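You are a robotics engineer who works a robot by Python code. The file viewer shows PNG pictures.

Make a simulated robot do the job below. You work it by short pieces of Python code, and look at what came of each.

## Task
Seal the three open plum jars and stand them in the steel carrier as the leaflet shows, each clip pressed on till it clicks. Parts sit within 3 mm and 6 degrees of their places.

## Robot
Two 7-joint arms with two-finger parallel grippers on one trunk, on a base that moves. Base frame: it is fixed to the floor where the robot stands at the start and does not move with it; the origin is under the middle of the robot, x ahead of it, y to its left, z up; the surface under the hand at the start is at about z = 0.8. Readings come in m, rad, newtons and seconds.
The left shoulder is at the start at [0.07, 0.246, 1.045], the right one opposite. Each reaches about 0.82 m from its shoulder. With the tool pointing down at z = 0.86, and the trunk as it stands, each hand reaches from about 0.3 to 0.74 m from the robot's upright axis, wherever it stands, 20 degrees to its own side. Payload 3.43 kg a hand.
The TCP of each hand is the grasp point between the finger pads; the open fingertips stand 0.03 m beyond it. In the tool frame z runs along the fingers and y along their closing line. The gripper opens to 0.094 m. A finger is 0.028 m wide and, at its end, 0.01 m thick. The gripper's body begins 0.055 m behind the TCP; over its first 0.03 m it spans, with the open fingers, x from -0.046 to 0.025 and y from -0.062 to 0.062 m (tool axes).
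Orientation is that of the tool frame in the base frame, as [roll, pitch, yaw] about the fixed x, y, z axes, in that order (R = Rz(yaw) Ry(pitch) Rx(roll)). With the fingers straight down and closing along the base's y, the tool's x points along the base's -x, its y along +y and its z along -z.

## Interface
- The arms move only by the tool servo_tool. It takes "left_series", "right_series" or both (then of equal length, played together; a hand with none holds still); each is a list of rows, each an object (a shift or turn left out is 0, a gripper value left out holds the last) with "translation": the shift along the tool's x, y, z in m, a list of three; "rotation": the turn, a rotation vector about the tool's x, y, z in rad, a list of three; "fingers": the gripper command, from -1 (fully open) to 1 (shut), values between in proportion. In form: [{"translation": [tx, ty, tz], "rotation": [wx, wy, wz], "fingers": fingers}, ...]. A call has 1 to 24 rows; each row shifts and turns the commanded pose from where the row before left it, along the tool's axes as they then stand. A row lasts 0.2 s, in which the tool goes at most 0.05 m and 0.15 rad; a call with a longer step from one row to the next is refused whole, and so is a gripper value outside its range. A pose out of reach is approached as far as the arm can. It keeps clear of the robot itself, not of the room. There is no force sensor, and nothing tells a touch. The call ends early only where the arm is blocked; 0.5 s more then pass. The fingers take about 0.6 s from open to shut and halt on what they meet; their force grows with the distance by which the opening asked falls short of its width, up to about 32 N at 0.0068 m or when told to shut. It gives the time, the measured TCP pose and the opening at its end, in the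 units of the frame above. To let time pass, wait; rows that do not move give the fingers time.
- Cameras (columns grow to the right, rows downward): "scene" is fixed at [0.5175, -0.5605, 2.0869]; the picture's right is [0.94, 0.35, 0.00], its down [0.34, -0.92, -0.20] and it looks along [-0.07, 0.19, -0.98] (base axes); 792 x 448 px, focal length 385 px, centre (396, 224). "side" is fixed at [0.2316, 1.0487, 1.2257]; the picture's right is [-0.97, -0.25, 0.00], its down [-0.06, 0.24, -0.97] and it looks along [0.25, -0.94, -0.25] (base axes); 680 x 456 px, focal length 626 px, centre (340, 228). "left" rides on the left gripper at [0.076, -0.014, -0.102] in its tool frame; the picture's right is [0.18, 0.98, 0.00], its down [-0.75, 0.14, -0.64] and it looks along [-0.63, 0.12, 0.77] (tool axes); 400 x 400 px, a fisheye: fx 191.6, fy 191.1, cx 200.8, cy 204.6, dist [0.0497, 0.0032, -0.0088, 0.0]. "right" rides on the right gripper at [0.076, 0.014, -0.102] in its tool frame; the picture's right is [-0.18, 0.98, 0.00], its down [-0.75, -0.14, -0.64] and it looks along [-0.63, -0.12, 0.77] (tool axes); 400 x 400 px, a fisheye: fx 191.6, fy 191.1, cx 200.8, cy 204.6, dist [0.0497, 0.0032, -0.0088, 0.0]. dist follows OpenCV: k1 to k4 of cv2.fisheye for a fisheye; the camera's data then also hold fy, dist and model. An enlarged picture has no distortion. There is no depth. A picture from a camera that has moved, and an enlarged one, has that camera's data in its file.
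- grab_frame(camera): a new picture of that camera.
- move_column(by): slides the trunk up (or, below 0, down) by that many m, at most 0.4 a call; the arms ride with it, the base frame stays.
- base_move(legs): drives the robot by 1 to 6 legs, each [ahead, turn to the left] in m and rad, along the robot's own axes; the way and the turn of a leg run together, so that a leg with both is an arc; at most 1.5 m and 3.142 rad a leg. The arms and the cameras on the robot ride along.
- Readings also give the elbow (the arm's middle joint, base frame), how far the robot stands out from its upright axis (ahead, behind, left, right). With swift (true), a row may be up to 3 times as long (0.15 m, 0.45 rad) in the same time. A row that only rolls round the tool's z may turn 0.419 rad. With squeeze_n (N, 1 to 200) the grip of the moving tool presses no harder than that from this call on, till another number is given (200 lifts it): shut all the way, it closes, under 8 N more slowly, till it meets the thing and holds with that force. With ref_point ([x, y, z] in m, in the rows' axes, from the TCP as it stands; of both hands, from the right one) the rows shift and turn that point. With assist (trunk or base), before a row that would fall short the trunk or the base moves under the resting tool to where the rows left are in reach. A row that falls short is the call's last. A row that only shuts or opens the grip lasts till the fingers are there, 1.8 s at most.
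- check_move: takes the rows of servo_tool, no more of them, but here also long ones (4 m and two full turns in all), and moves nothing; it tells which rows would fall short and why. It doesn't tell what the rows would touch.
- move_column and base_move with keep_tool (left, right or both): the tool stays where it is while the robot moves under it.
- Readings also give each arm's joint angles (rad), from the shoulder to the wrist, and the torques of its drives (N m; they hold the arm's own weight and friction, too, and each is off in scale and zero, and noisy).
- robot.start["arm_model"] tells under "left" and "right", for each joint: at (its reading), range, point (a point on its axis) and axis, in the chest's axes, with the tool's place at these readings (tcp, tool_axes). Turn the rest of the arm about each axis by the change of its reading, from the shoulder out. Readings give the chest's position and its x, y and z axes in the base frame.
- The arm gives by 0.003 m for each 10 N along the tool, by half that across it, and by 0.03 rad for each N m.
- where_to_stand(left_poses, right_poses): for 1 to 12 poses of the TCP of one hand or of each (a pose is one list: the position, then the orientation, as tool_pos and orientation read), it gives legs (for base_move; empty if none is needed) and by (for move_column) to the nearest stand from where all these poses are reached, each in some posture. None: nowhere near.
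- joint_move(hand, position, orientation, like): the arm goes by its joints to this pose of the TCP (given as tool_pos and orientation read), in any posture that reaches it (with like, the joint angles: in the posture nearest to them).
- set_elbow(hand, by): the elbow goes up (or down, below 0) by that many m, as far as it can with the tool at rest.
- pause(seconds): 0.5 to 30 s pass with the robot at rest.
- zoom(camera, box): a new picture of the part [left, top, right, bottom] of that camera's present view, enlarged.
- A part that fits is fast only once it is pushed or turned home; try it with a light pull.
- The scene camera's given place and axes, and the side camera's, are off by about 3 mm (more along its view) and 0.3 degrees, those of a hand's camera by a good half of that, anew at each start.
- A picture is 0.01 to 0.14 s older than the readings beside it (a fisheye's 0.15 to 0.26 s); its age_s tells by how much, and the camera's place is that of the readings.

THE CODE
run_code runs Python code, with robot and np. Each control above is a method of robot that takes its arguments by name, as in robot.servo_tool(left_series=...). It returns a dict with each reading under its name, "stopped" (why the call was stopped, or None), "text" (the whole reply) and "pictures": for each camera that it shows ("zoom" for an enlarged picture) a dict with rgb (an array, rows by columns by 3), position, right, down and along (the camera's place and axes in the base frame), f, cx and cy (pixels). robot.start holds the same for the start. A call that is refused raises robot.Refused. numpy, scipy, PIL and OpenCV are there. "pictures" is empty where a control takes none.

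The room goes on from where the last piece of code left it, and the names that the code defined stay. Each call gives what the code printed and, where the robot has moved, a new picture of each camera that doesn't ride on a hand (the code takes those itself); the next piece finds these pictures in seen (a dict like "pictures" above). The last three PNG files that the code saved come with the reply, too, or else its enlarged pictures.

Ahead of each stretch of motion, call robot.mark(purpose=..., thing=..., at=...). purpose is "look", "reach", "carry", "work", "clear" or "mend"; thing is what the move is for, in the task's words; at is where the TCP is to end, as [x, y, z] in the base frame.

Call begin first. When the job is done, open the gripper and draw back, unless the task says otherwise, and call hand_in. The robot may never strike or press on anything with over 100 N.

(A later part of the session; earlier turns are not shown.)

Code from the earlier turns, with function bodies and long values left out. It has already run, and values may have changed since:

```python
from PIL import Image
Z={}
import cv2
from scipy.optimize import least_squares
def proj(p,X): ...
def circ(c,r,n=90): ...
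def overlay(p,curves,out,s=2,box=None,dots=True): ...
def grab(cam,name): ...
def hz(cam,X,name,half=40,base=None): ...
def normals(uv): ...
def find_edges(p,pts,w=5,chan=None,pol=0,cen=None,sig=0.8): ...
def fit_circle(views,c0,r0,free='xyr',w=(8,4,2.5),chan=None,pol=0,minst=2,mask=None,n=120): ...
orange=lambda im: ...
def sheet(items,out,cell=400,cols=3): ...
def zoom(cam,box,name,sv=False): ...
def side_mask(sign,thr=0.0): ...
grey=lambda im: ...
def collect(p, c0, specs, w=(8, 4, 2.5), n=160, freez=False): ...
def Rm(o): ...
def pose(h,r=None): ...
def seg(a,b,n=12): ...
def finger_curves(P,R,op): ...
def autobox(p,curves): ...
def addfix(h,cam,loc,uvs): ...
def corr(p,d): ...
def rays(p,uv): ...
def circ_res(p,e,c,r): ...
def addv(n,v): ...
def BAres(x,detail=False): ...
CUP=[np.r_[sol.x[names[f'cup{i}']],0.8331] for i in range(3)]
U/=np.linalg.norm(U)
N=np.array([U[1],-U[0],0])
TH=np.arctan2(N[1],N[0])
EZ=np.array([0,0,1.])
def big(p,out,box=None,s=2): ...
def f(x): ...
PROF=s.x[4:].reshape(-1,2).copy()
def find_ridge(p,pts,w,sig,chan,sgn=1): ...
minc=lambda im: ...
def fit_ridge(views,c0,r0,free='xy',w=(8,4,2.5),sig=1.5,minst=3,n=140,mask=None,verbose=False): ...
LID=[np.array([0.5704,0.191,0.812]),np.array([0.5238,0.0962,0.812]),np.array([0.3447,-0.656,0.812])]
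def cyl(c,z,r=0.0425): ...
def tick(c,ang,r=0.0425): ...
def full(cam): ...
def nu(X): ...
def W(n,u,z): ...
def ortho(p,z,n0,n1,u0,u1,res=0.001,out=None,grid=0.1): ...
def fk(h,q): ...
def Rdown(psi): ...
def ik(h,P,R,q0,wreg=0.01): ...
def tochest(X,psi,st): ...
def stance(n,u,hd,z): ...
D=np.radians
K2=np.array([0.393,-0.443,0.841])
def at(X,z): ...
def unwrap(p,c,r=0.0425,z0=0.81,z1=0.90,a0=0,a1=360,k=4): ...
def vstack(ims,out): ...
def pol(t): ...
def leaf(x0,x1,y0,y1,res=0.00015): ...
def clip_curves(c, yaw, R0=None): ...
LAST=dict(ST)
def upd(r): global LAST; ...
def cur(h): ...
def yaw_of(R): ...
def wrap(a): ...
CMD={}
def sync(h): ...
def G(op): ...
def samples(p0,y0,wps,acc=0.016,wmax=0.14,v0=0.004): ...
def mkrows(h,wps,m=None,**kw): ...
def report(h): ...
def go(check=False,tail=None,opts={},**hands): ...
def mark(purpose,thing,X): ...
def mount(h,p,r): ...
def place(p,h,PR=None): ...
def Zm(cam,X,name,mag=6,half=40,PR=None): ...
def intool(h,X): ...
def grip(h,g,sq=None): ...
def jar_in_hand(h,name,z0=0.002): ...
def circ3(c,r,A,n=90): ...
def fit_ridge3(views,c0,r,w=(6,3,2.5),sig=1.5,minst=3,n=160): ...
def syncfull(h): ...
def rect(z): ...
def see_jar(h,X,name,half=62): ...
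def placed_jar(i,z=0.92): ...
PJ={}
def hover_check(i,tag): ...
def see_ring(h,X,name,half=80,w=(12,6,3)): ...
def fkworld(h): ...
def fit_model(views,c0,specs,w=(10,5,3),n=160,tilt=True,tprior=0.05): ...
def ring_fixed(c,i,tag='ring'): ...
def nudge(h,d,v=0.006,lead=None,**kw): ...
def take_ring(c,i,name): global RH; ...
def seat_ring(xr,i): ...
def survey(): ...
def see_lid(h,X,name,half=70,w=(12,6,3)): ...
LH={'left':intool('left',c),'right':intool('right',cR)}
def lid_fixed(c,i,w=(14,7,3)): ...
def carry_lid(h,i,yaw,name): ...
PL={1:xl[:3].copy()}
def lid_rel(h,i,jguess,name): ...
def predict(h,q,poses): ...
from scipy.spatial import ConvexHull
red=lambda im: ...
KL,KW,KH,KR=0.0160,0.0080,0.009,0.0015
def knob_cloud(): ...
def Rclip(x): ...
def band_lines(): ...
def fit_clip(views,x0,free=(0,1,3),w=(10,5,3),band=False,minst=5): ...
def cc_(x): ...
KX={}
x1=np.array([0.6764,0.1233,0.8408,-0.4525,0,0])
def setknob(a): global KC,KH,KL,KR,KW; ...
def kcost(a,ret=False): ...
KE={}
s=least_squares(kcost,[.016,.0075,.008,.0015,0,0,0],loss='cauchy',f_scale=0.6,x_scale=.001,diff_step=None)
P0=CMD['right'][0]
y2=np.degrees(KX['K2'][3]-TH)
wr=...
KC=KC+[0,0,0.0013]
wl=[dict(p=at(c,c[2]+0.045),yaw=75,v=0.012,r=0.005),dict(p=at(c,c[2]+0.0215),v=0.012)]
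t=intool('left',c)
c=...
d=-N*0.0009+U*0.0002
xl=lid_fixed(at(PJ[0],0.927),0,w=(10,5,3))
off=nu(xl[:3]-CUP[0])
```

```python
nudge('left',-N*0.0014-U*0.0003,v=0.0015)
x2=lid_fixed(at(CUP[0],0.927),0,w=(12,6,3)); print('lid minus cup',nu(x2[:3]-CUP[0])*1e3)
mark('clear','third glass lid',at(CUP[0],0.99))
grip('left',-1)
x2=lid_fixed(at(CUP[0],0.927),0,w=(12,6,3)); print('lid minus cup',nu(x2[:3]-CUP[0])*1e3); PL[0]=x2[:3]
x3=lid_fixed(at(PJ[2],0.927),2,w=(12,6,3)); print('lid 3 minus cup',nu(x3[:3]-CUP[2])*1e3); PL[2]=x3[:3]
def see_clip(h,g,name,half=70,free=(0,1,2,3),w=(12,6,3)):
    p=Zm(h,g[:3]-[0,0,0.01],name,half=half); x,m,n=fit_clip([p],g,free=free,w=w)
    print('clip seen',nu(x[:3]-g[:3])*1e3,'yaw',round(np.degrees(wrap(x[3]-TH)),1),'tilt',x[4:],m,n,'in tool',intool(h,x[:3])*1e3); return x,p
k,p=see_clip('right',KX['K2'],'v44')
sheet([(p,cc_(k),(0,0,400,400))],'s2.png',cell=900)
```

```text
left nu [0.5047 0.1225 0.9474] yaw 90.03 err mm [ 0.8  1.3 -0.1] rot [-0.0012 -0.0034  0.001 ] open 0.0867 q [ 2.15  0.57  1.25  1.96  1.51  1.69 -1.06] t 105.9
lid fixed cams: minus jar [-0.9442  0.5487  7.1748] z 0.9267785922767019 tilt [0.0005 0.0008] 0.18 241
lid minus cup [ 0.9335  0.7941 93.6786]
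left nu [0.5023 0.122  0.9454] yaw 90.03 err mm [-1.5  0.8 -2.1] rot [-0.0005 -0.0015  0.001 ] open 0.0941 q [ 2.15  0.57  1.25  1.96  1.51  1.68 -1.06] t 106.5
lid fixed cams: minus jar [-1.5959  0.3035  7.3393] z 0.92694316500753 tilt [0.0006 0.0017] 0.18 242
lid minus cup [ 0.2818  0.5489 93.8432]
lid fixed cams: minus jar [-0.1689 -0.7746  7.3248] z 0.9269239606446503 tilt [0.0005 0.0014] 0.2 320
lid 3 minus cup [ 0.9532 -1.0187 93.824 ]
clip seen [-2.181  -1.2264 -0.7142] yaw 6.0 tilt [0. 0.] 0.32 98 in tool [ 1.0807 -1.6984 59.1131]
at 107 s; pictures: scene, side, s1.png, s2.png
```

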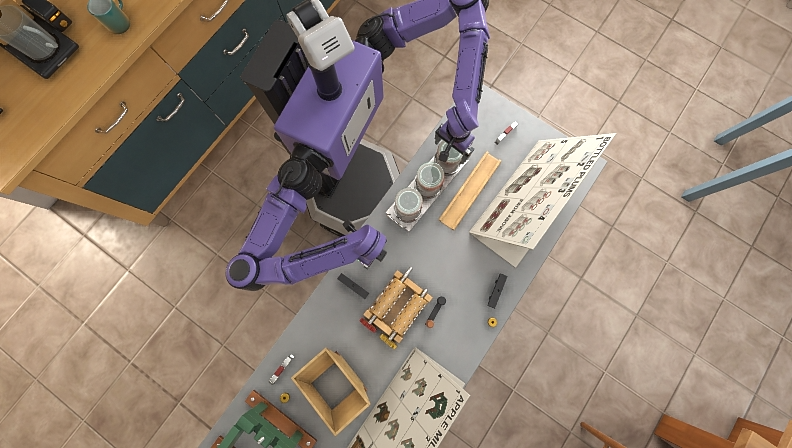

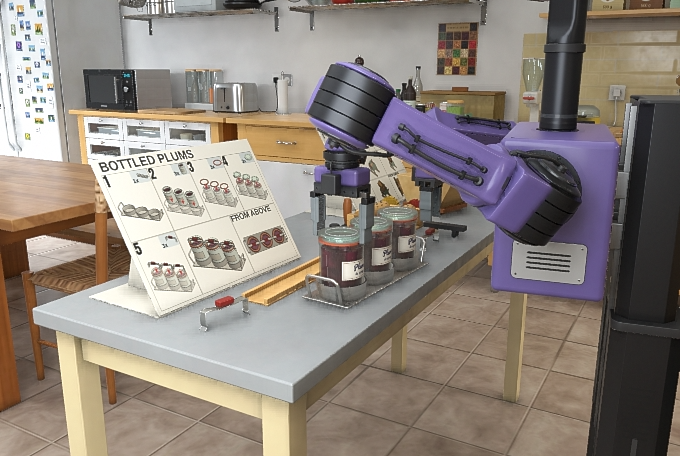

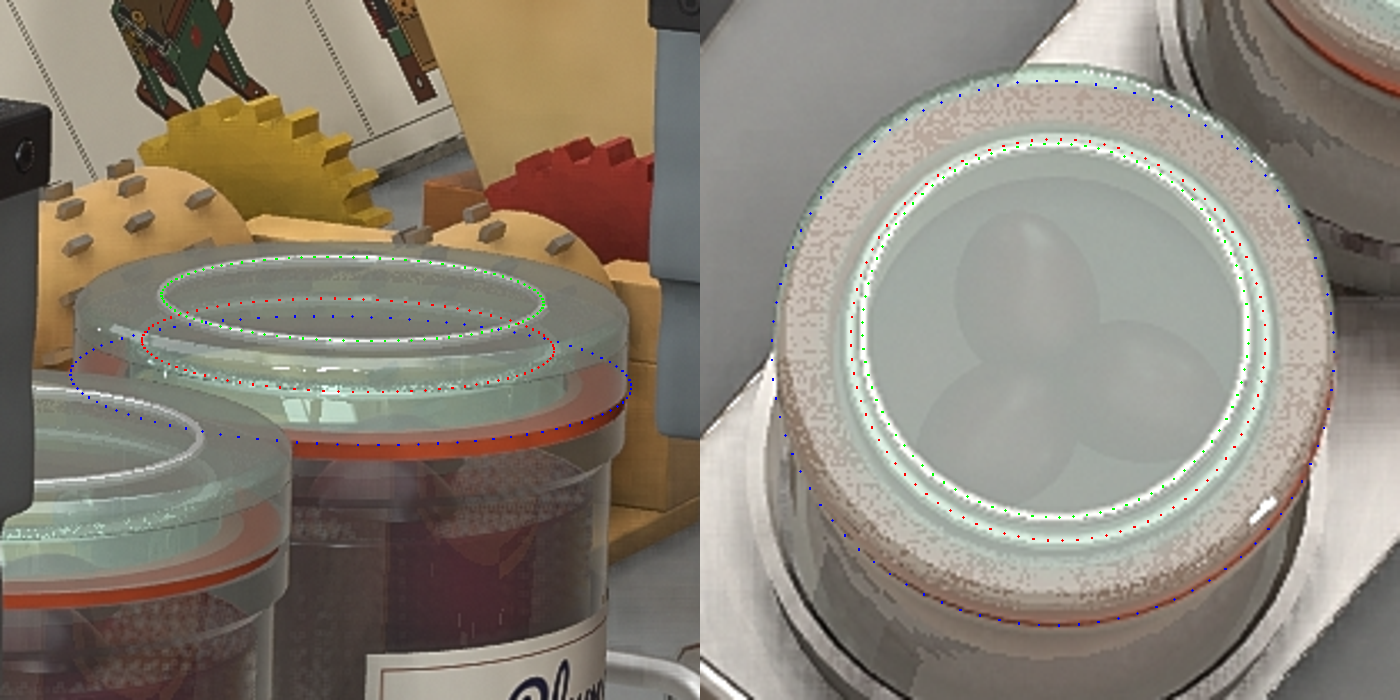

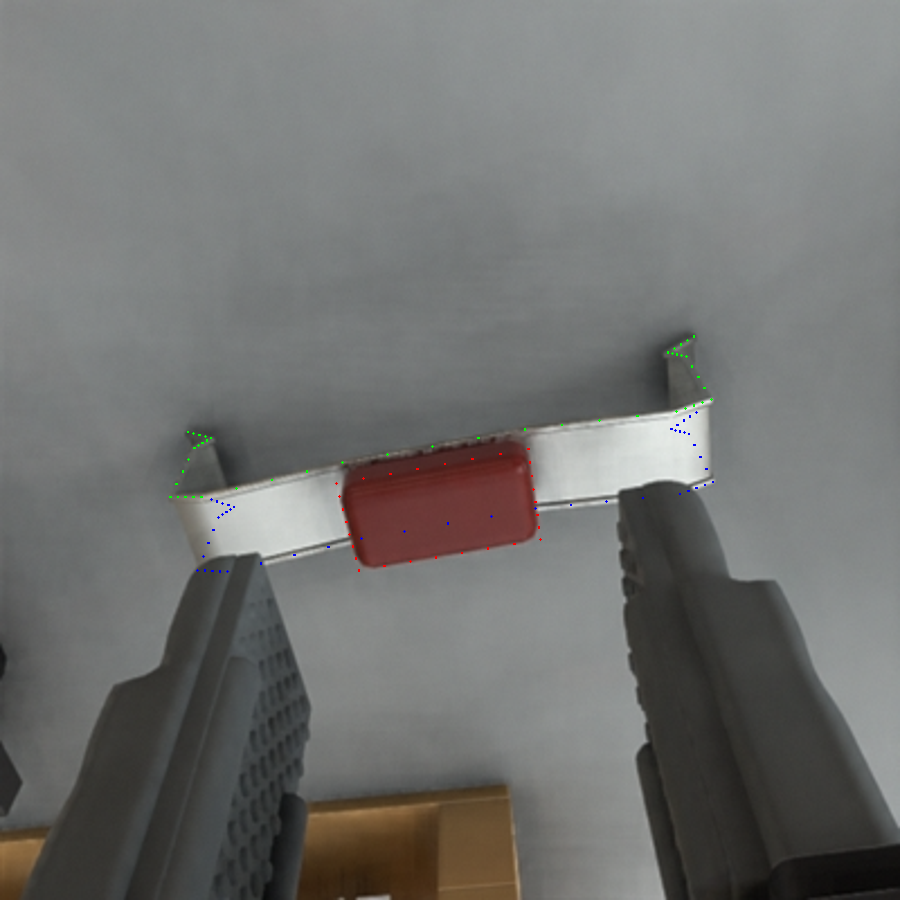

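```python
sync('left'); P0=CMD['left'][0]; y1=np.degrees(KX['K1'][3]-TH)+180
wl=[dict(p=at(P0,0.995),v=0.03,r=0.025),dict(p=at(KX['K1'],0.99),yaw=y1,r=0.04,g=G(0.048)),dict(p=at(KX['K1'],0.90),v=0.03)]
o=predict('left',LAST['left_joint angles'],mkrows('left',wl,m=40)[1]); print(o[-1])
go(check=True,left=wl)
mark('reach','first clip',at(KX['K1'],0.864))
r=go(left=wl)
g=KX['K1'].copy(); k1,p=see_clip('left',g,'v45')
k2,p2=see_clip('right',KX['K2'],'v46')
sheet([(p,cc_(k1),(0,0,400,400)),(p2,cc_(k2),(0,0,400,400))],'s2.png',cell=700)
```

```text
(array([ 2.038 ,  0.7785,  1.0474,  1.5257,  1.3943,  1.6945, -0.2379]), array([0.2784, 0.4389, 1.1329]))
16 rows
every row is in reach
left nu [0.5976 0.3417 0.8992] yaw 174.2 err mm [ 0.6  0.2 -0.8] rot [0.0031 0.0029 0.002 ] open 0.048 q [ 2.03  0.78  1.06  1.52  1.38  1.7  -0.24] t 110.2
clip seen [-1.0429 -0.0565 -1.1088] yaw -6.3 tilt [0. 0.] 0.28 98 in tool [-1.4117  0.5066 59.5142]
clip seen [-2.1903 -1.4757 -0.9178] yaw 6.1 tilt [0. 0.] 0.29 96 in tool [ 1.139  -1.8484 59.2164]
at 110 s; pictures: scene, side, s2.png
```

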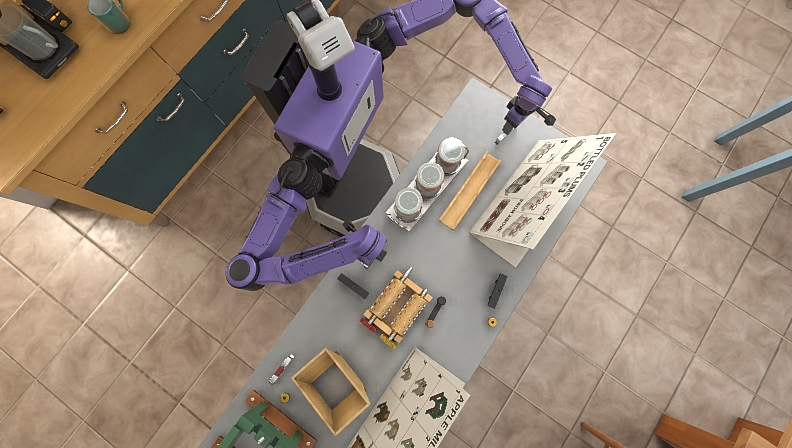

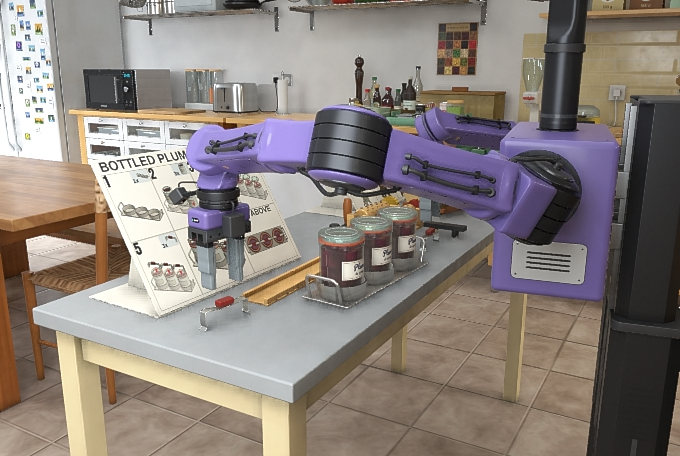

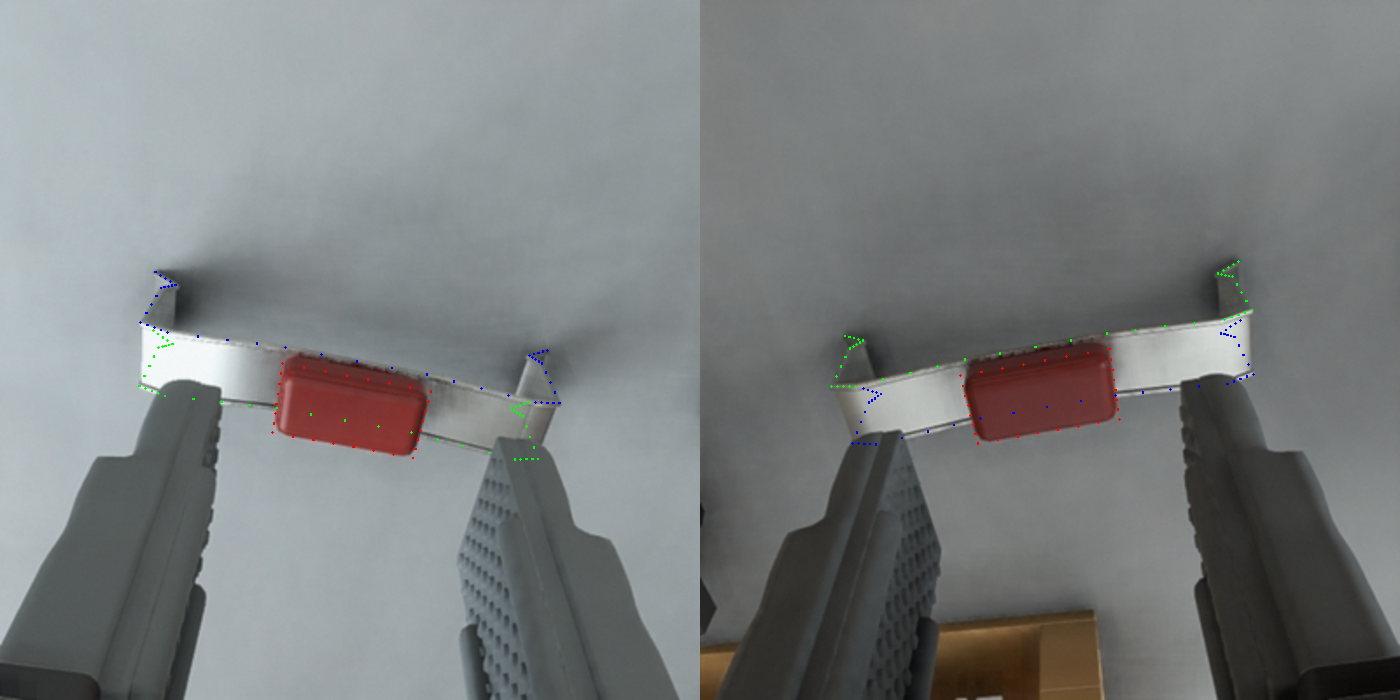

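```python
sync('left');sync('right')
mark('reach','clips',at(KX['K1'],0.864))
yl=np.degrees(k1[3]-TH)+180; yr=np.degrees(k2[3]-TH)
r=go(left=[dict(p=at(k1,k1[2]+0.046),yaw=yl,v=0.012,r=0.005),dict(p=at(k1,k1[2]+0.0236),v=0.012)],right=[dict(p=at(k2,k2[2]+0.046),yaw=yr,v=0.012,r=0.005),dict(p=at(k2,k2[2]+0.0236),v=0.012)],acc=0.007,v0=0.003)
k1,p=see_clip('left',k1,'v47',half=80); k2,p2=see_clip('right',k2,'v48',half=80)
q=Zm('side',k1[:3]-[0,0,.01],'t1',7)
sheet([(p,cc_(k1),(0,0,400,400)),(p2,cc_(k2),(0,0,400,400)),(q,cc_(KX['K1']))],'s2.png',cell=600)
```

```text
left nu [0.596  0.3396 0.8647] yaw 173.51 err mm [ 0.1 -1.8  1.4] rot [ 0.0003  0.0021 -0.0025] open 0.048 q [ 1.96  0.79  1.05  1.54  1.37  1.62 -0.2 ] t 111.7
right nu [ 0.519  -0.2889  0.8646] yaw 6.14 err mm [ 1.3 -0.1  1.1] rot [0.0032 0.0023 0.0013] open 0.0483 q [ 1.81  1.71  1.37  2.44 -0.91 -1.98  1.54] t 111.7
clip seen [ 2.0995 -0.8882  4.1867] yaw -6.9 tilt [0. 0.] 0.2 84 in tool [ 1.951  -1.1559 20.8176]
clip seen [ 2.4563  0.5919 -0.3202] yaw 6.3 tilt [0. 0.] 0.2 68 in tool [-1.3393  0.4769 25.0355]
at 112 s; pictures: scene, side, s2.png
```

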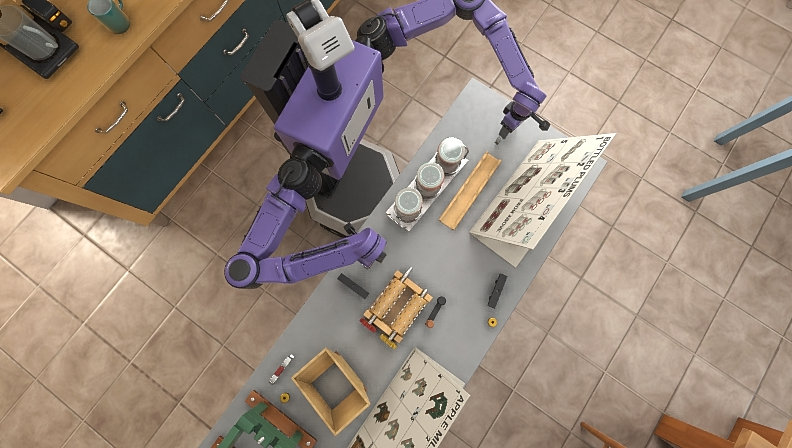

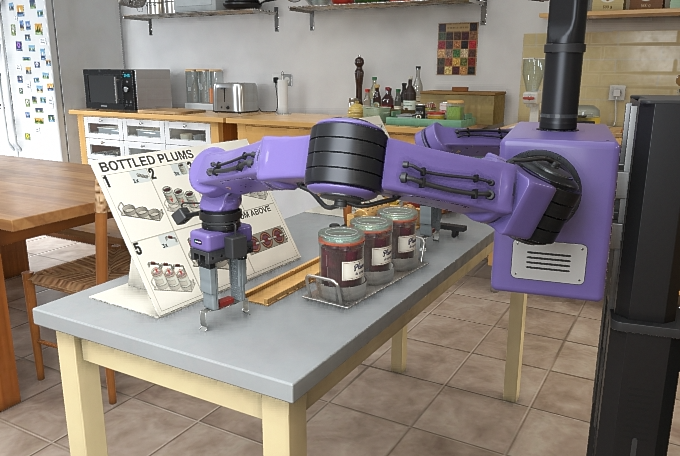

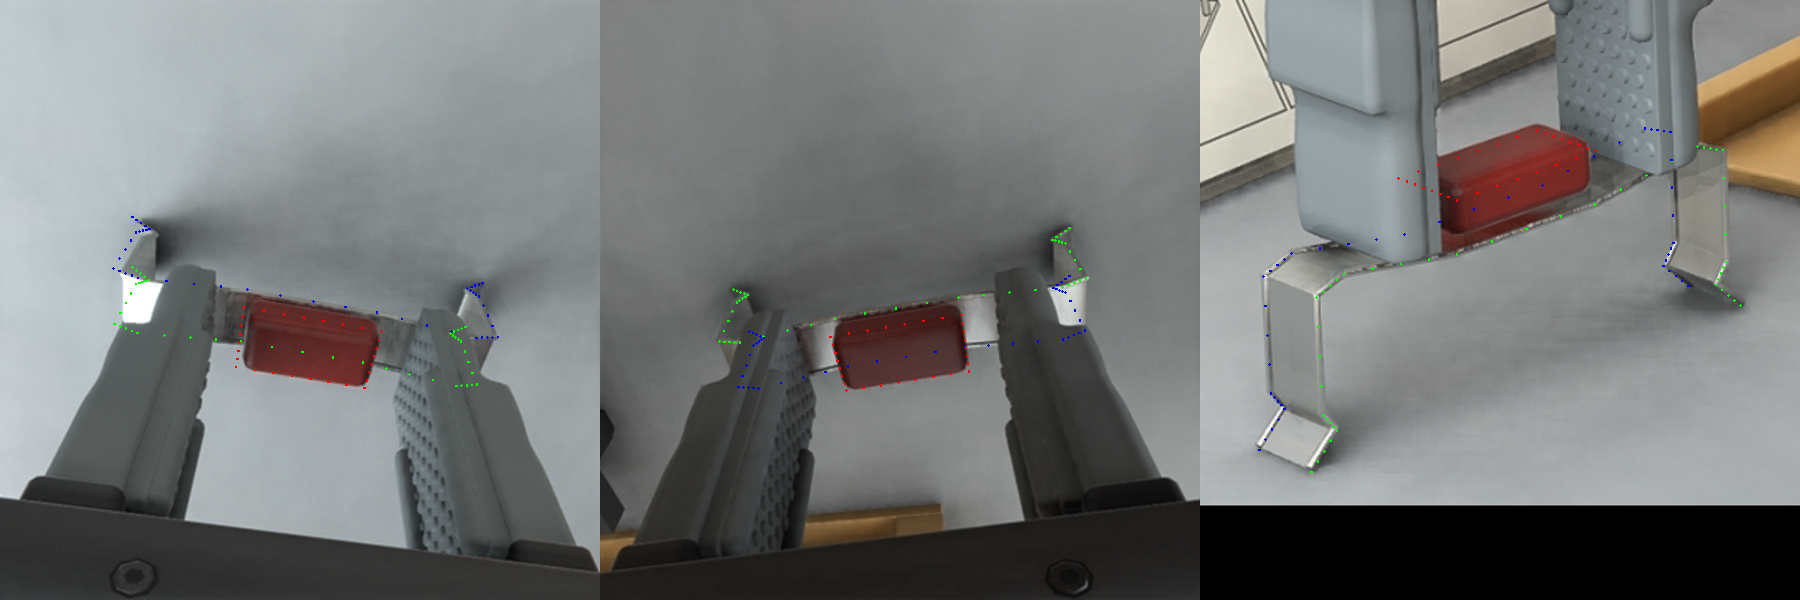

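```python
r=upd(robot.servo_tool(left_series=[{'fingers':1}],right_series=[{'fingers':1}],squeeze_n=200)); report('left');report('right')
# band-edge fit: pose of a clip from its metal edges and knob, in any views
def metal_pts():
    pr=np.r_[PROF*[-1,1],PROF[::-1]]; out=[]
    for s in(-1,1):
        pts=np.array([[s*0.0072,a,b-0.8408] for a,b in pr]); out.append(pts)
    return out
q=Zm('side',k1[:3]-[0,0,.01],'t1',7)
P,R=cur('left'); g=np.r_[P+R@[0,0,0.025],yaw_of(R)-np.pi,0,0]; k1,p=see_clip('left',g,'v49',half=80,free=(0,1,3),w=(8,4,3))
P,R=cur('right'); g=np.r_[P+R@[-0.001,0,0.025],yaw_of(R),0,0]; k2,p2=see_clip('right',g,'v50',half=80,free=(0,1,3),w=(8,4,3))
sheet([(p,cc_(k1),(0,0,400,400)),(p2,cc_(k2),(0,0,400,400)),(q,cc_(KX['K1']))],'s2.png',cell=600)
KH_={'left':intool('left',k1[:3]),'right':intool('right',k2[:3])}
```

```text
left nu [0.595  0.341  0.8638] yaw 173.51 err mm [-0.9 -0.5  0.5] rot [-0.0001  0.0012 -0.0025] open 0.031 q [ 1.96  0.79  1.05  1.55  1.37  1.62 -0.2 ] t 112.5
right nu [ 0.5187 -0.2887  0.8648] yaw 6.19 err mm [1.  0.1 1.3] rot [ 0.0021 -0.0025  0.0023] open 0.0309 q [ 1.81  1.71  1.37  2.45 -0.91 -1.98  1.54] t 112.5
clip seen [-0.7039 -0.0757  0.    ] yaw -6.2 tilt [0. 0.] 0.36 69 in tool [-0.6909  0.1548 25.0008]
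clip seen [ 0.3791 -0.0826  0.    ] yaw 5.9 tilt [0. 0.] 0.06 40 in tool [-1.368  -0.123  25.0004]
at 113 s; pictures: scene, side, s2.png
```

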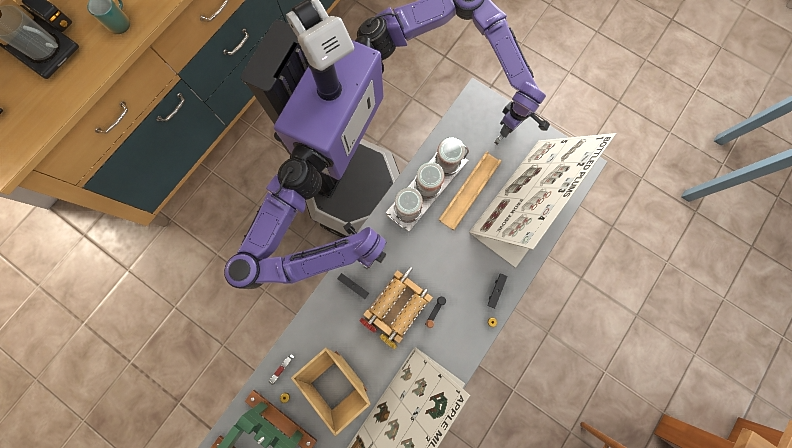

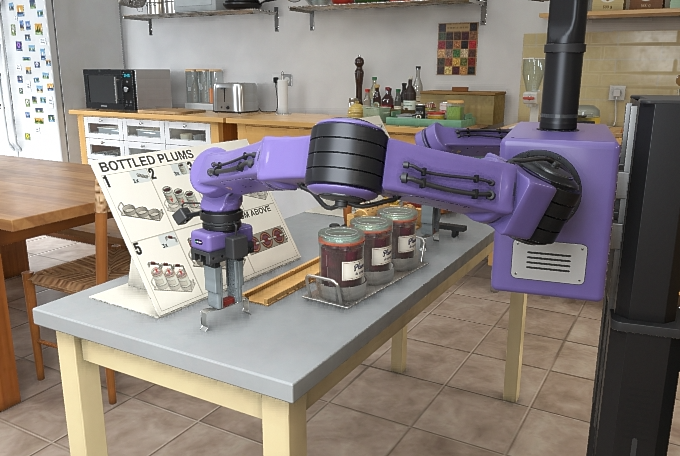

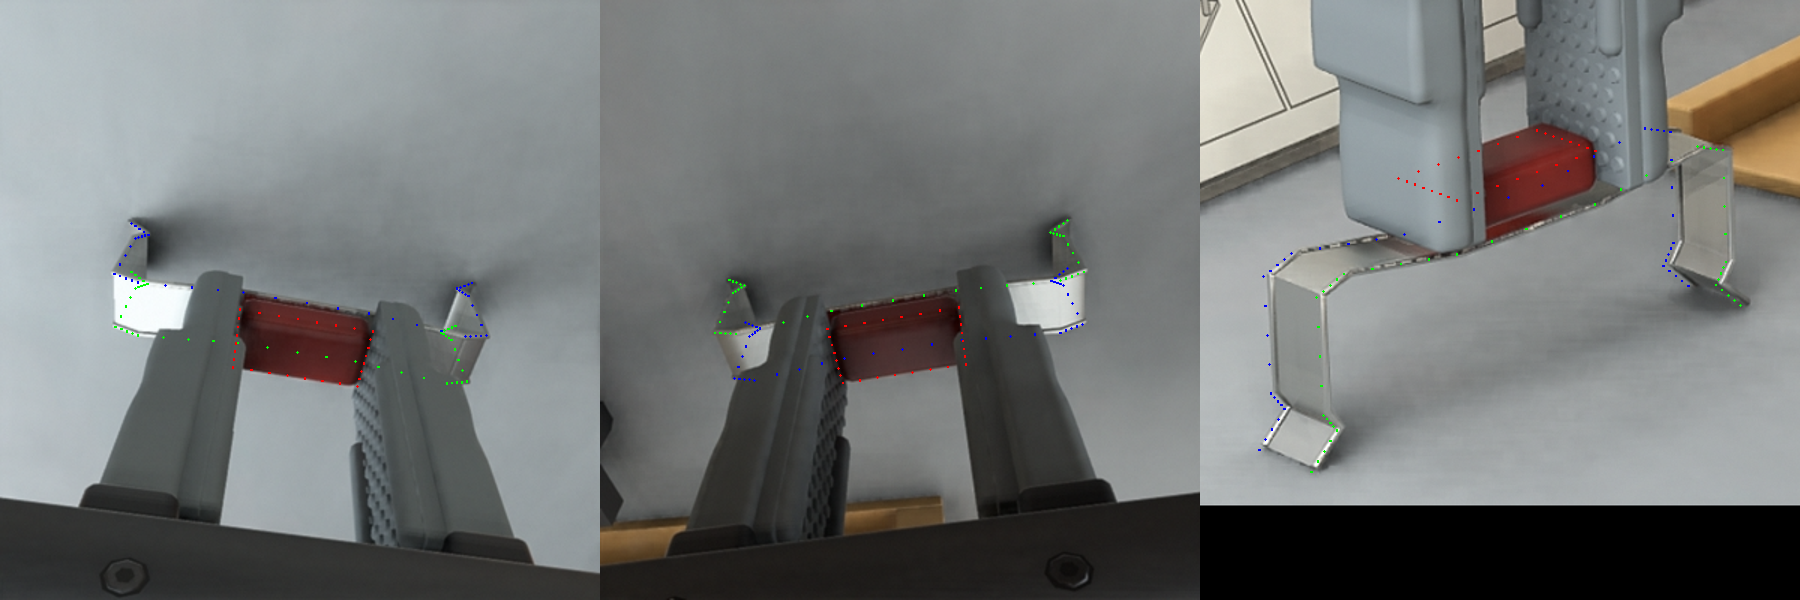

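```python
def carry_clip(h,i,yaw,name,zup=1.025):
    mark('carry',name,at(PL[i],0.963))
    sync(h); P0=CMD[h][0]; tg=PL[i]-Rdown(TH+D(yaw))@KH_[h]
    w=[dict(p=at(P0,zup),v=0.04,r=0.045),dict(p=at(tg,zup),yaw=yaw,v=0.045,r=0.018),dict(p=at(tg,0.9715+KH_[h][2]),yaw=yaw,v=0.012)]
    go(check=True,**{h:w},acc=0.014)
    return go(**{h:w},acc=0.014)
def clip_view(h,i,name,fixed=True):
    P,R=cur(h); g=np.r_[P+R@KH_[h],yaw_of(R)-(np.pi if h=='left' else 0),0,0]
    k,p=see_clip(h,g,name,half=85,free=(0,1,3),w=(6,3))
    xl=fit_ridge([p],PL[i],0.0299,'xyz',sig=1.5,w=(10,5,3)); print('lid in hand cam minus known',nu(xl[0][:3]-PL[i])*1e3,xl[1:],'clip-lid',nu(k[:3]-xl[0][:3])*1e3)
    q=Zm('side',at(PL[i],(k[2]+0.90)/2),'t1',6); t=Zm('scene',at(PL[i],0.93),'t3',6)
    kw=k.copy(); kw[:3]+=PL[i]-xl[0][:3]
    sheet([(p,cc_(k)+[circ(xl[0][:3],.0299)],(0,0,400,400)),(q,cc_(kw)+[circ(PL[i],.0299)],(112,0,568,456))],'s1.png',cell=900)
    return k,xl[0][:3]
r=carry_clip('left',0,180,'first clip')
k,l=clip_view('left',0,'v51'); print(LAST['left_joint torques'])
```

```text
14 rows
every row is in reach
left nu [0.5047 0.1224 0.9958] yaw 179.93 err mm [-0.6 -0.3 -0.7] rot [-0.0053 -0.0013 -0.0013] open 0.031 q [2.18 0.57 1.33 1.9  1.51 1.83 0.42] t 115.9
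clip seen [ 0.5023 -0.0773  0.    ] yaw -0.5 tilt [0. 0.] 0.48 82 in tool [-0.1885  0.2314 25.0026]
lid in hand cam minus known [-2.4031 -1.244  -2.4342] (0.04, 85) clip-lid [ 2.3747  0.7365 46.2893]
[11.61, 0.75, 6.83, -3.85, -0.1, -0.09, 0.06]
at 116 s; pictures: scene, side, s1.png
```

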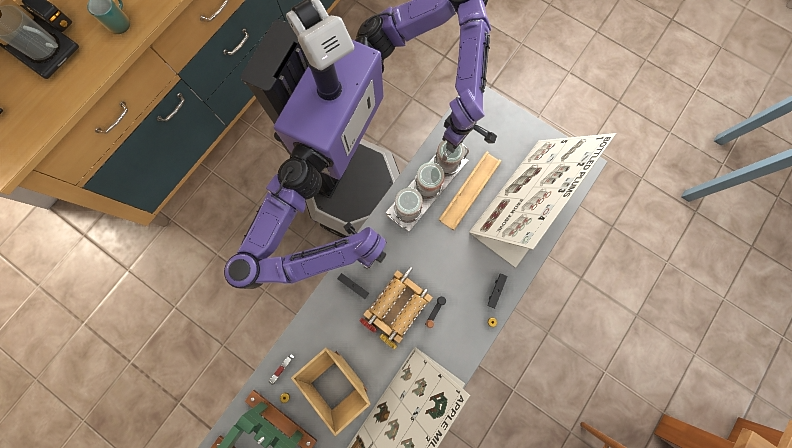

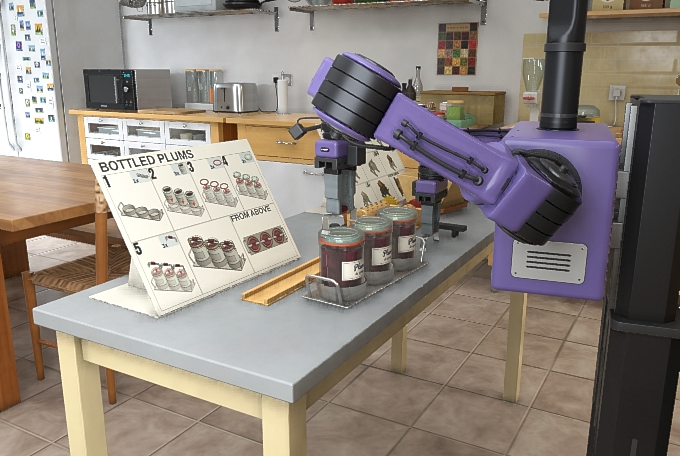

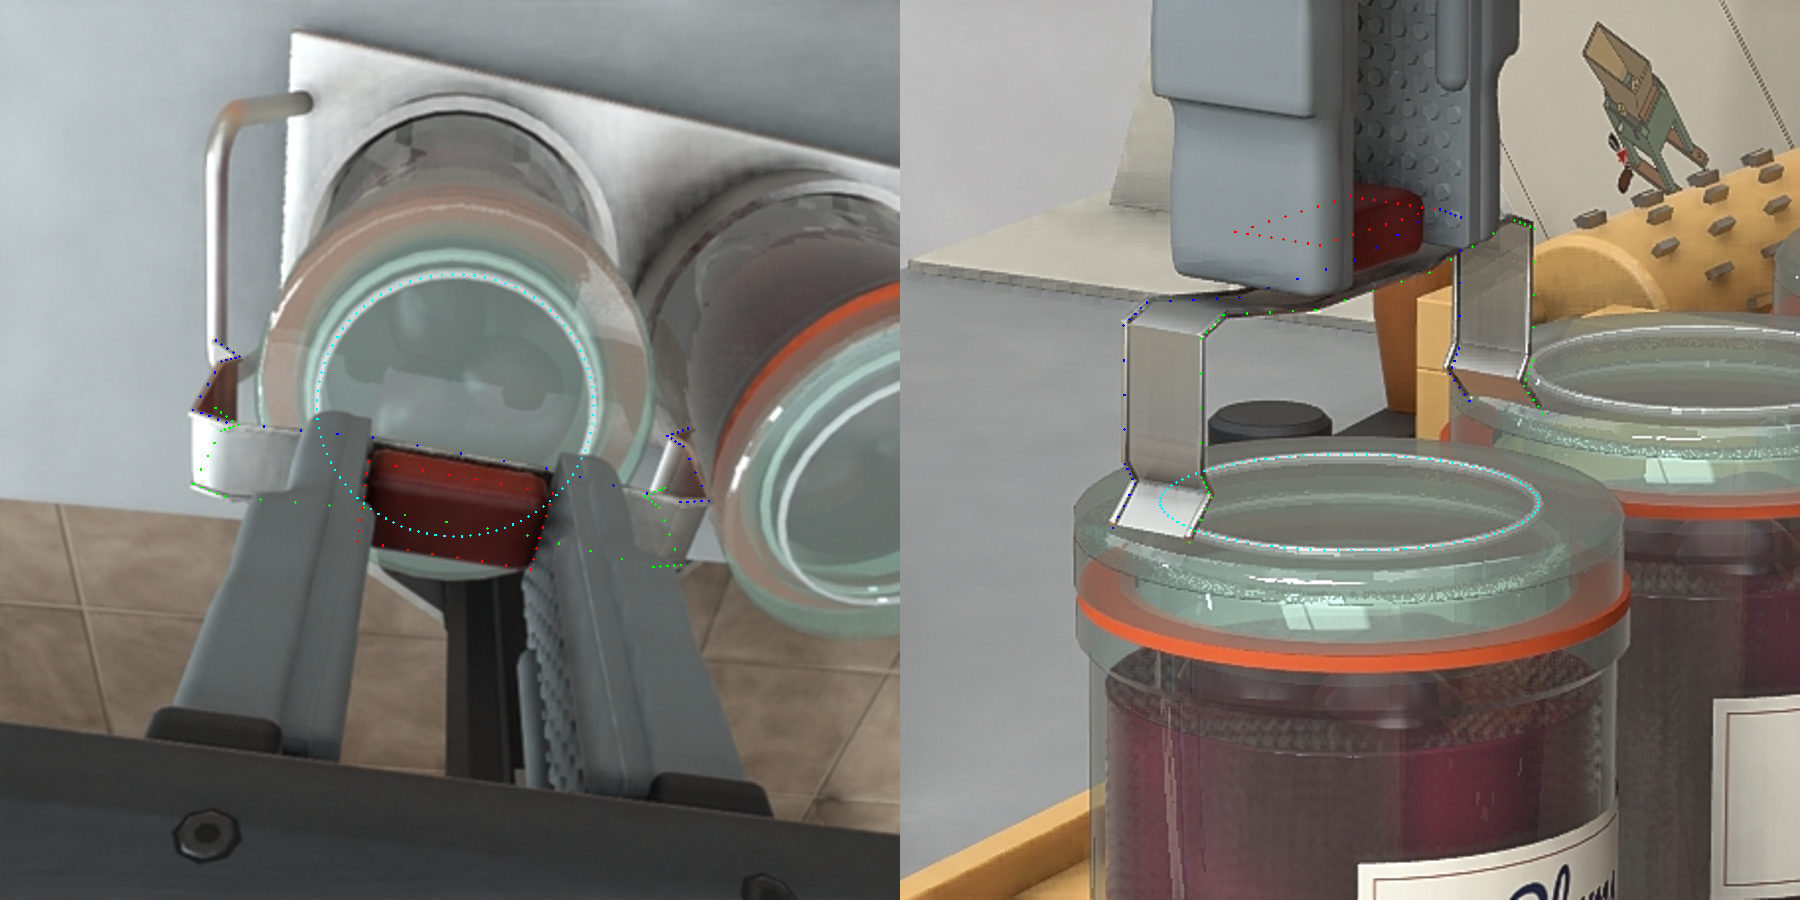

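```python
mark('work','first clip',at(PL[0],0.963))
nudge('left',-N*0.0021-U*0.0007-EZ*0.0095,v=0.004,lead=0.45)
k,l=clip_view('left',0,'v52'); print(LAST['left_joint torques'])
```

```text
left nu [0.5034 0.1233 0.9859] yaw 179.93 err mm [ 0.8  1.6 -0.4] rot [-0.0053 -0.0013 -0.    ] open 0.031 q [2.16 0.58 1.33 1.92 1.5  1.81 0.44] t 116.8
clip seen [ 0.5637 -0.0694  0.    ] yaw -0.8 tilt [0. 0.] 0.29 71 in tool [-0.1271  0.2235 25.0028]
lid in hand cam minus known [-1.724   0.0884 -3.2294] (0.04, 79) clip-lid [ 0.4762  0.3391 37.1845]
[11.62, 1.45, 6.81, -3.76, -0.1, -0.1, 0.05]
at 117 s; pictures: scene, side, s1.png
```

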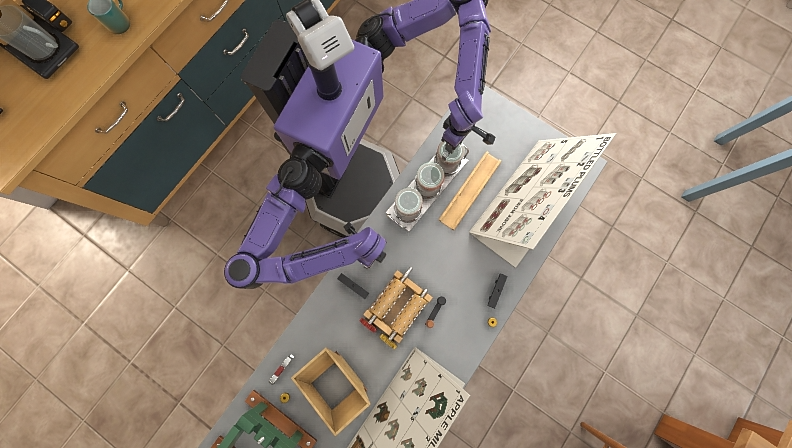

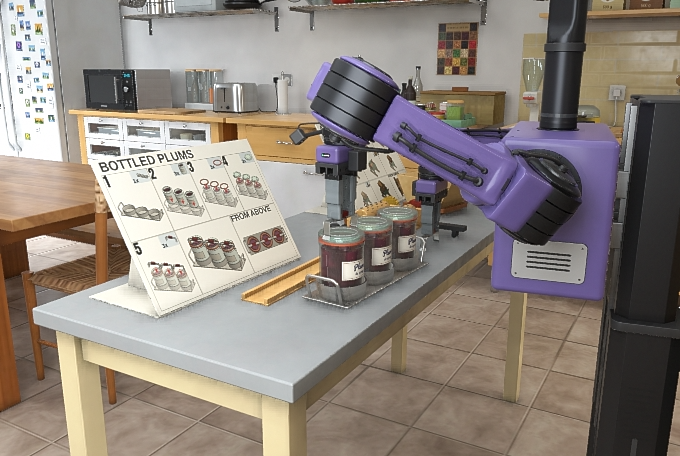

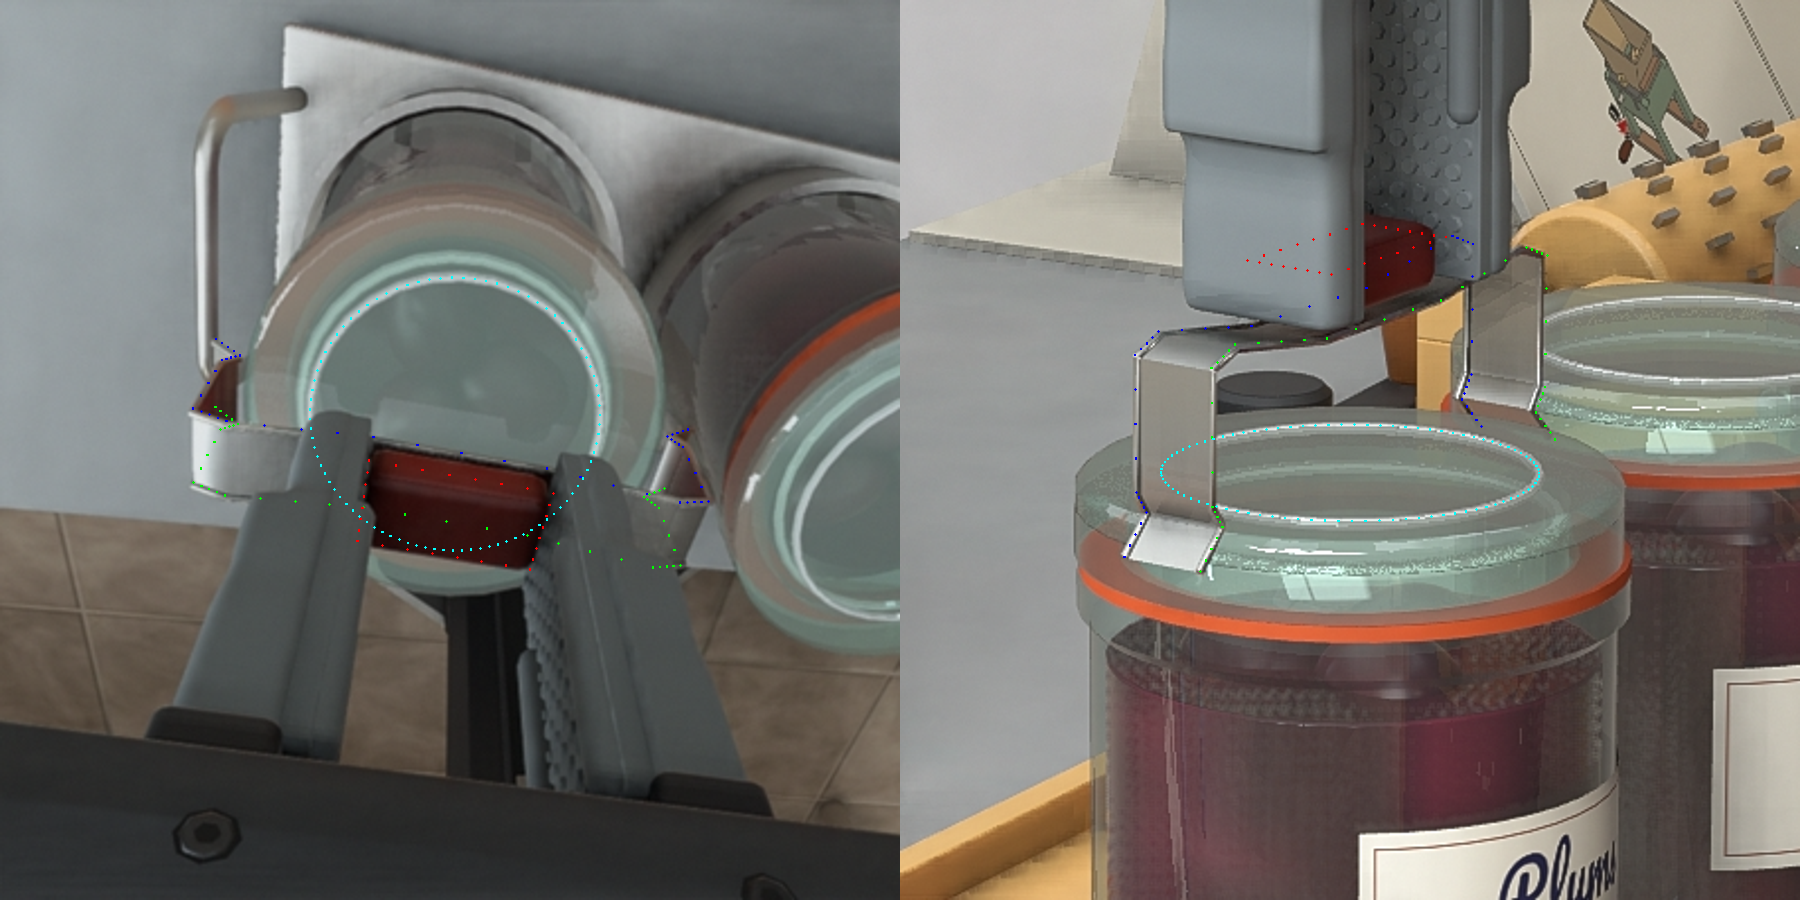

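```python
def Fz(h,tau0):
    q=np.array(LAST[h+'_joint angles']); p,r,pts,ax=fk(h,q); Jv=np.cross(ax,p-pts); dt=np.array(LAST[h+'_joint torques'])-tau0
    return -np.linalg.lstsq(Jv,dt,rcond=None)[0]
tau0=np.array(LAST['left_joint torques']); z0=cur('left')[0][2]
nudge('left',-N*0.0002-U*0.0002-EZ*0.027,v=0.005)
print('moved',z0-cur('left')[0][2],'force on hand',Fz('left',tau0))
k,l=clip_view('left',0,'v53'); print(LAST['left_joint torques'])
```

```text
left nu [0.504  0.1232 0.9613] yaw 179.93 err mm [0.8 0.1 2.4] rot [-0.0028 -0.0001 -0.    ] open 0.031 q [2.12 0.58 1.31 1.94 1.47 1.76 0.48] t 118.5
moved 0.024599999999999955 force on hand [0.6214 0.5516 4.6901]
clip seen [ 0.4906 -0.0373  0.    ] yaw -0.6 tilt [0. 0.] 0.51 80 in tool [-0.2002  0.1915 25.0014]
lid in hand cam minus known [ 0.2035  0.24   -2.2524] (0.02, 95) clip-lid [-1.003   0.1529 11.6083]
[9.99, 0.85, 5.49, -2.64, -0.17, -0.23, 0.04]
at 118 s; pictures: scene, side, s1.png
```

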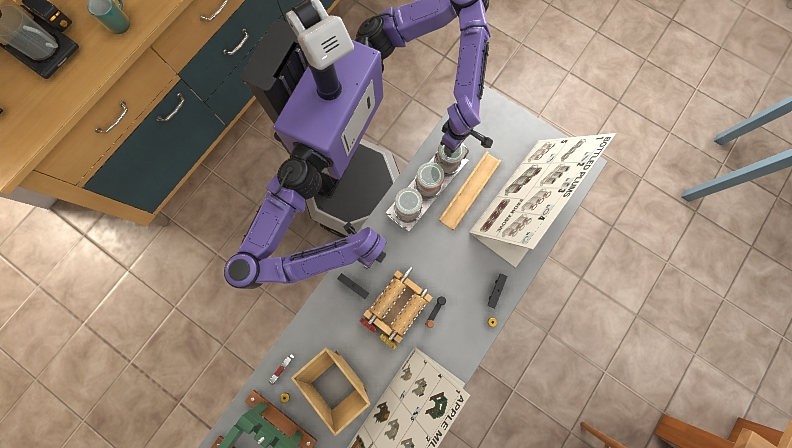

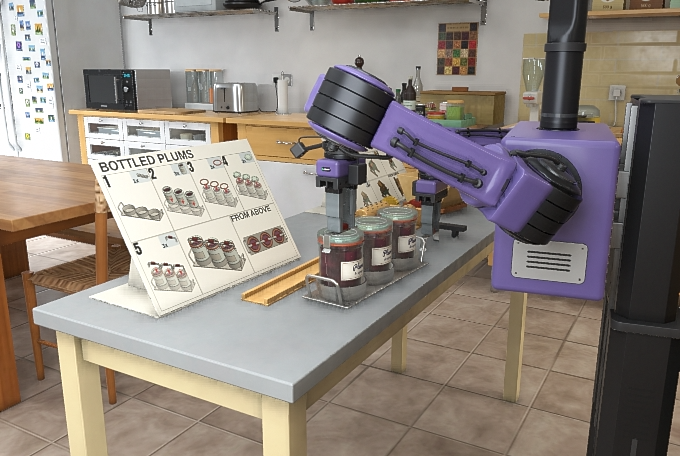

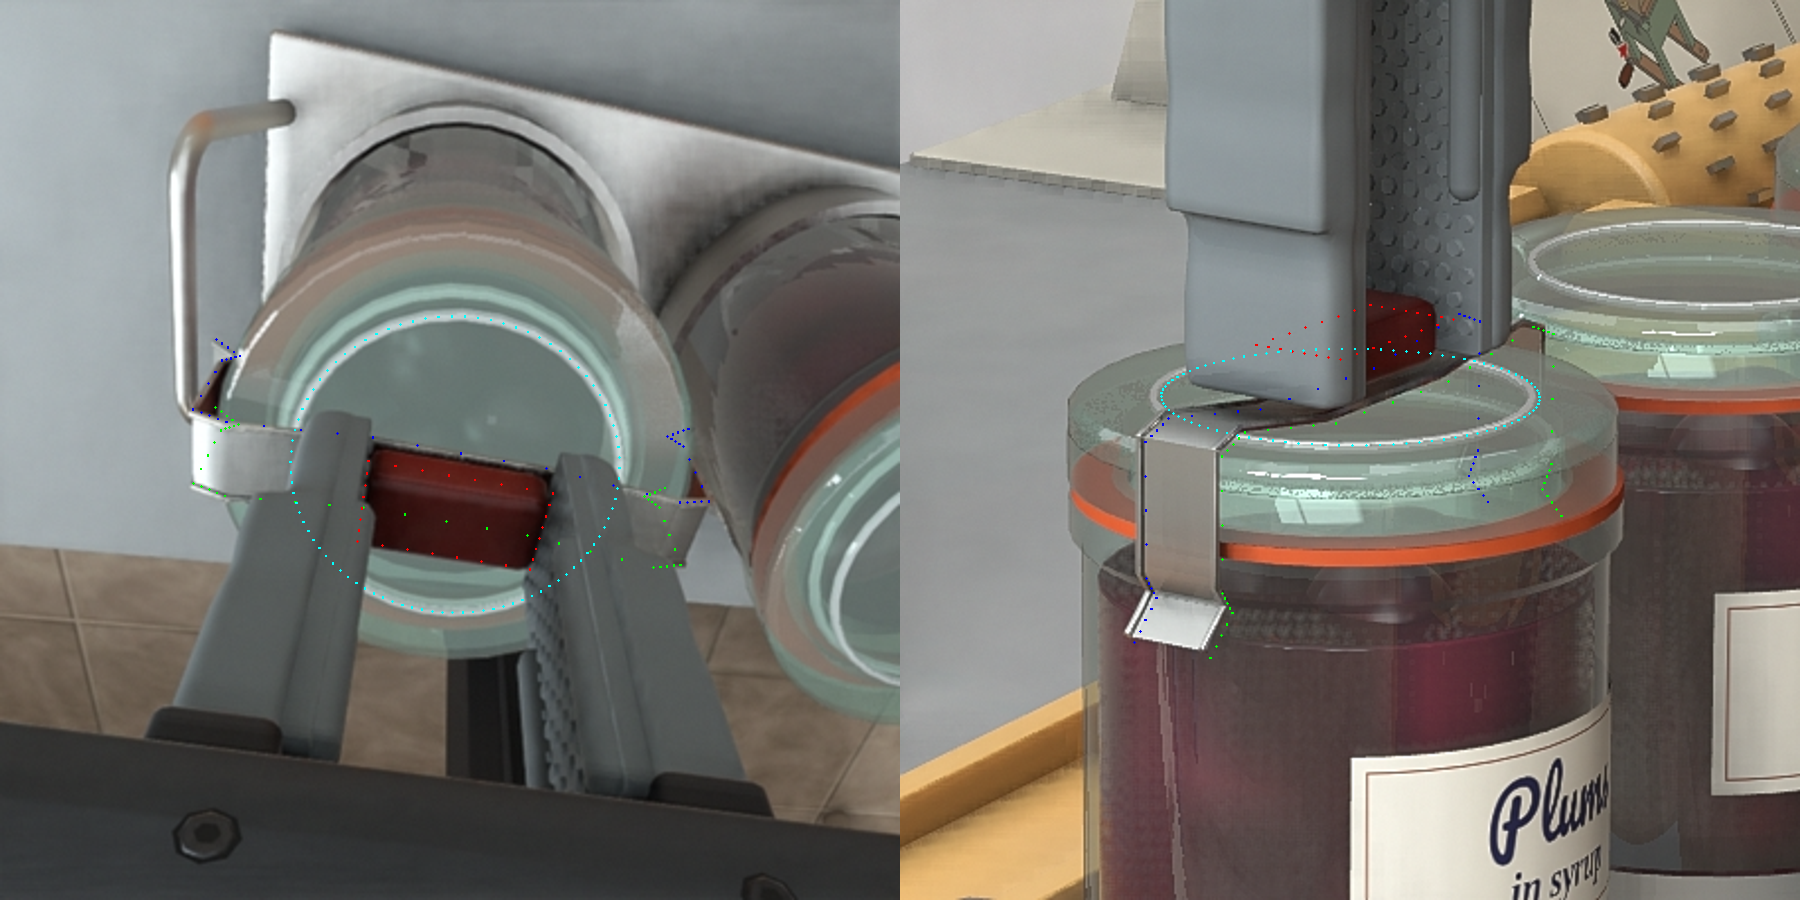

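```python
qa=Zm('side',at(CUP[0],0.90),'ta',6)
def shift_between(pa,pb,X,hw=0.008):
    u,v=proj(pa,X)[0]; s=pa['f']/((X-pa['position'])@pa['along']); h=int(hw*s); u=int(u);v=int(v)
    A=cv2.cvtColor(pa['rgb'],cv2.COLOR_RGB2GRAY).astype(np.float32);B=cv2.cvtColor(pb['rgb'],cv2.COLOR_RGB2GRAY).astype(np.float32)
    k=4; m=24; T=cv2.resize(A[v-h:v+h,u-h:u+h],None,fx=k,fy=k,interpolation=cv2.INTER_CUBIC); S=cv2.resize(B[max(0,v-h-m):v+h+m,u-h-m:u+h+m],None,fx=k,fy=k,interpolation=cv2.INTER_CUBIC)
    r=cv2.matchTemplate(S,T,cv2.TM_CCOEFF_NORMED); _,mx,_,loc=cv2.minMaxLoc(r)
    return np.round([-(loc[0]/k-m)/s*1e3,-(loc[1]/k-m)/s*1e3,mx],2)  # left, up (mm), match
def foot(i): return at(CUP[i]+U*0.047,0.901)
def label(i): return at(CUP[i]+(N*np.cos(D(125))+U*np.sin(D(125)))*0.0425,0.879)
nudge('left',-EZ*0.005,v=0.003)
print('moved',z0-cur('left')[0][2],'force on hand',Fz('left',tau0))
qb=Zm('side',at(CUP[0],0.90),'tb',6)
print('clip foot (left, up)',shift_between(qa,qb,foot(0)),'jar label',shift_between(qa,qb,label(0),0.006))
vstack([Image.fromarray(qa['rgb']),Image.fromarray(qb['rgb'])],'s1.png')
```

```text
left nu [0.5039 0.1231 0.9612] yaw 179.93 err mm [-0.1 -0.   4.9] rot [-0.0018 -0.0004 -0.    ] open 0.031 q [2.12 0.58 1.31 1.94 1.47 1.76 0.48] t 119.1
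moved 0.024699999999999944 force on hand [ 1.3178  4.3768 15.4567]
clip foot (left, up) [-0.08 -0.15  0.99] jar label [-0. -0.  1.]
at 119 s; pictures: scene, side, s1.png
```

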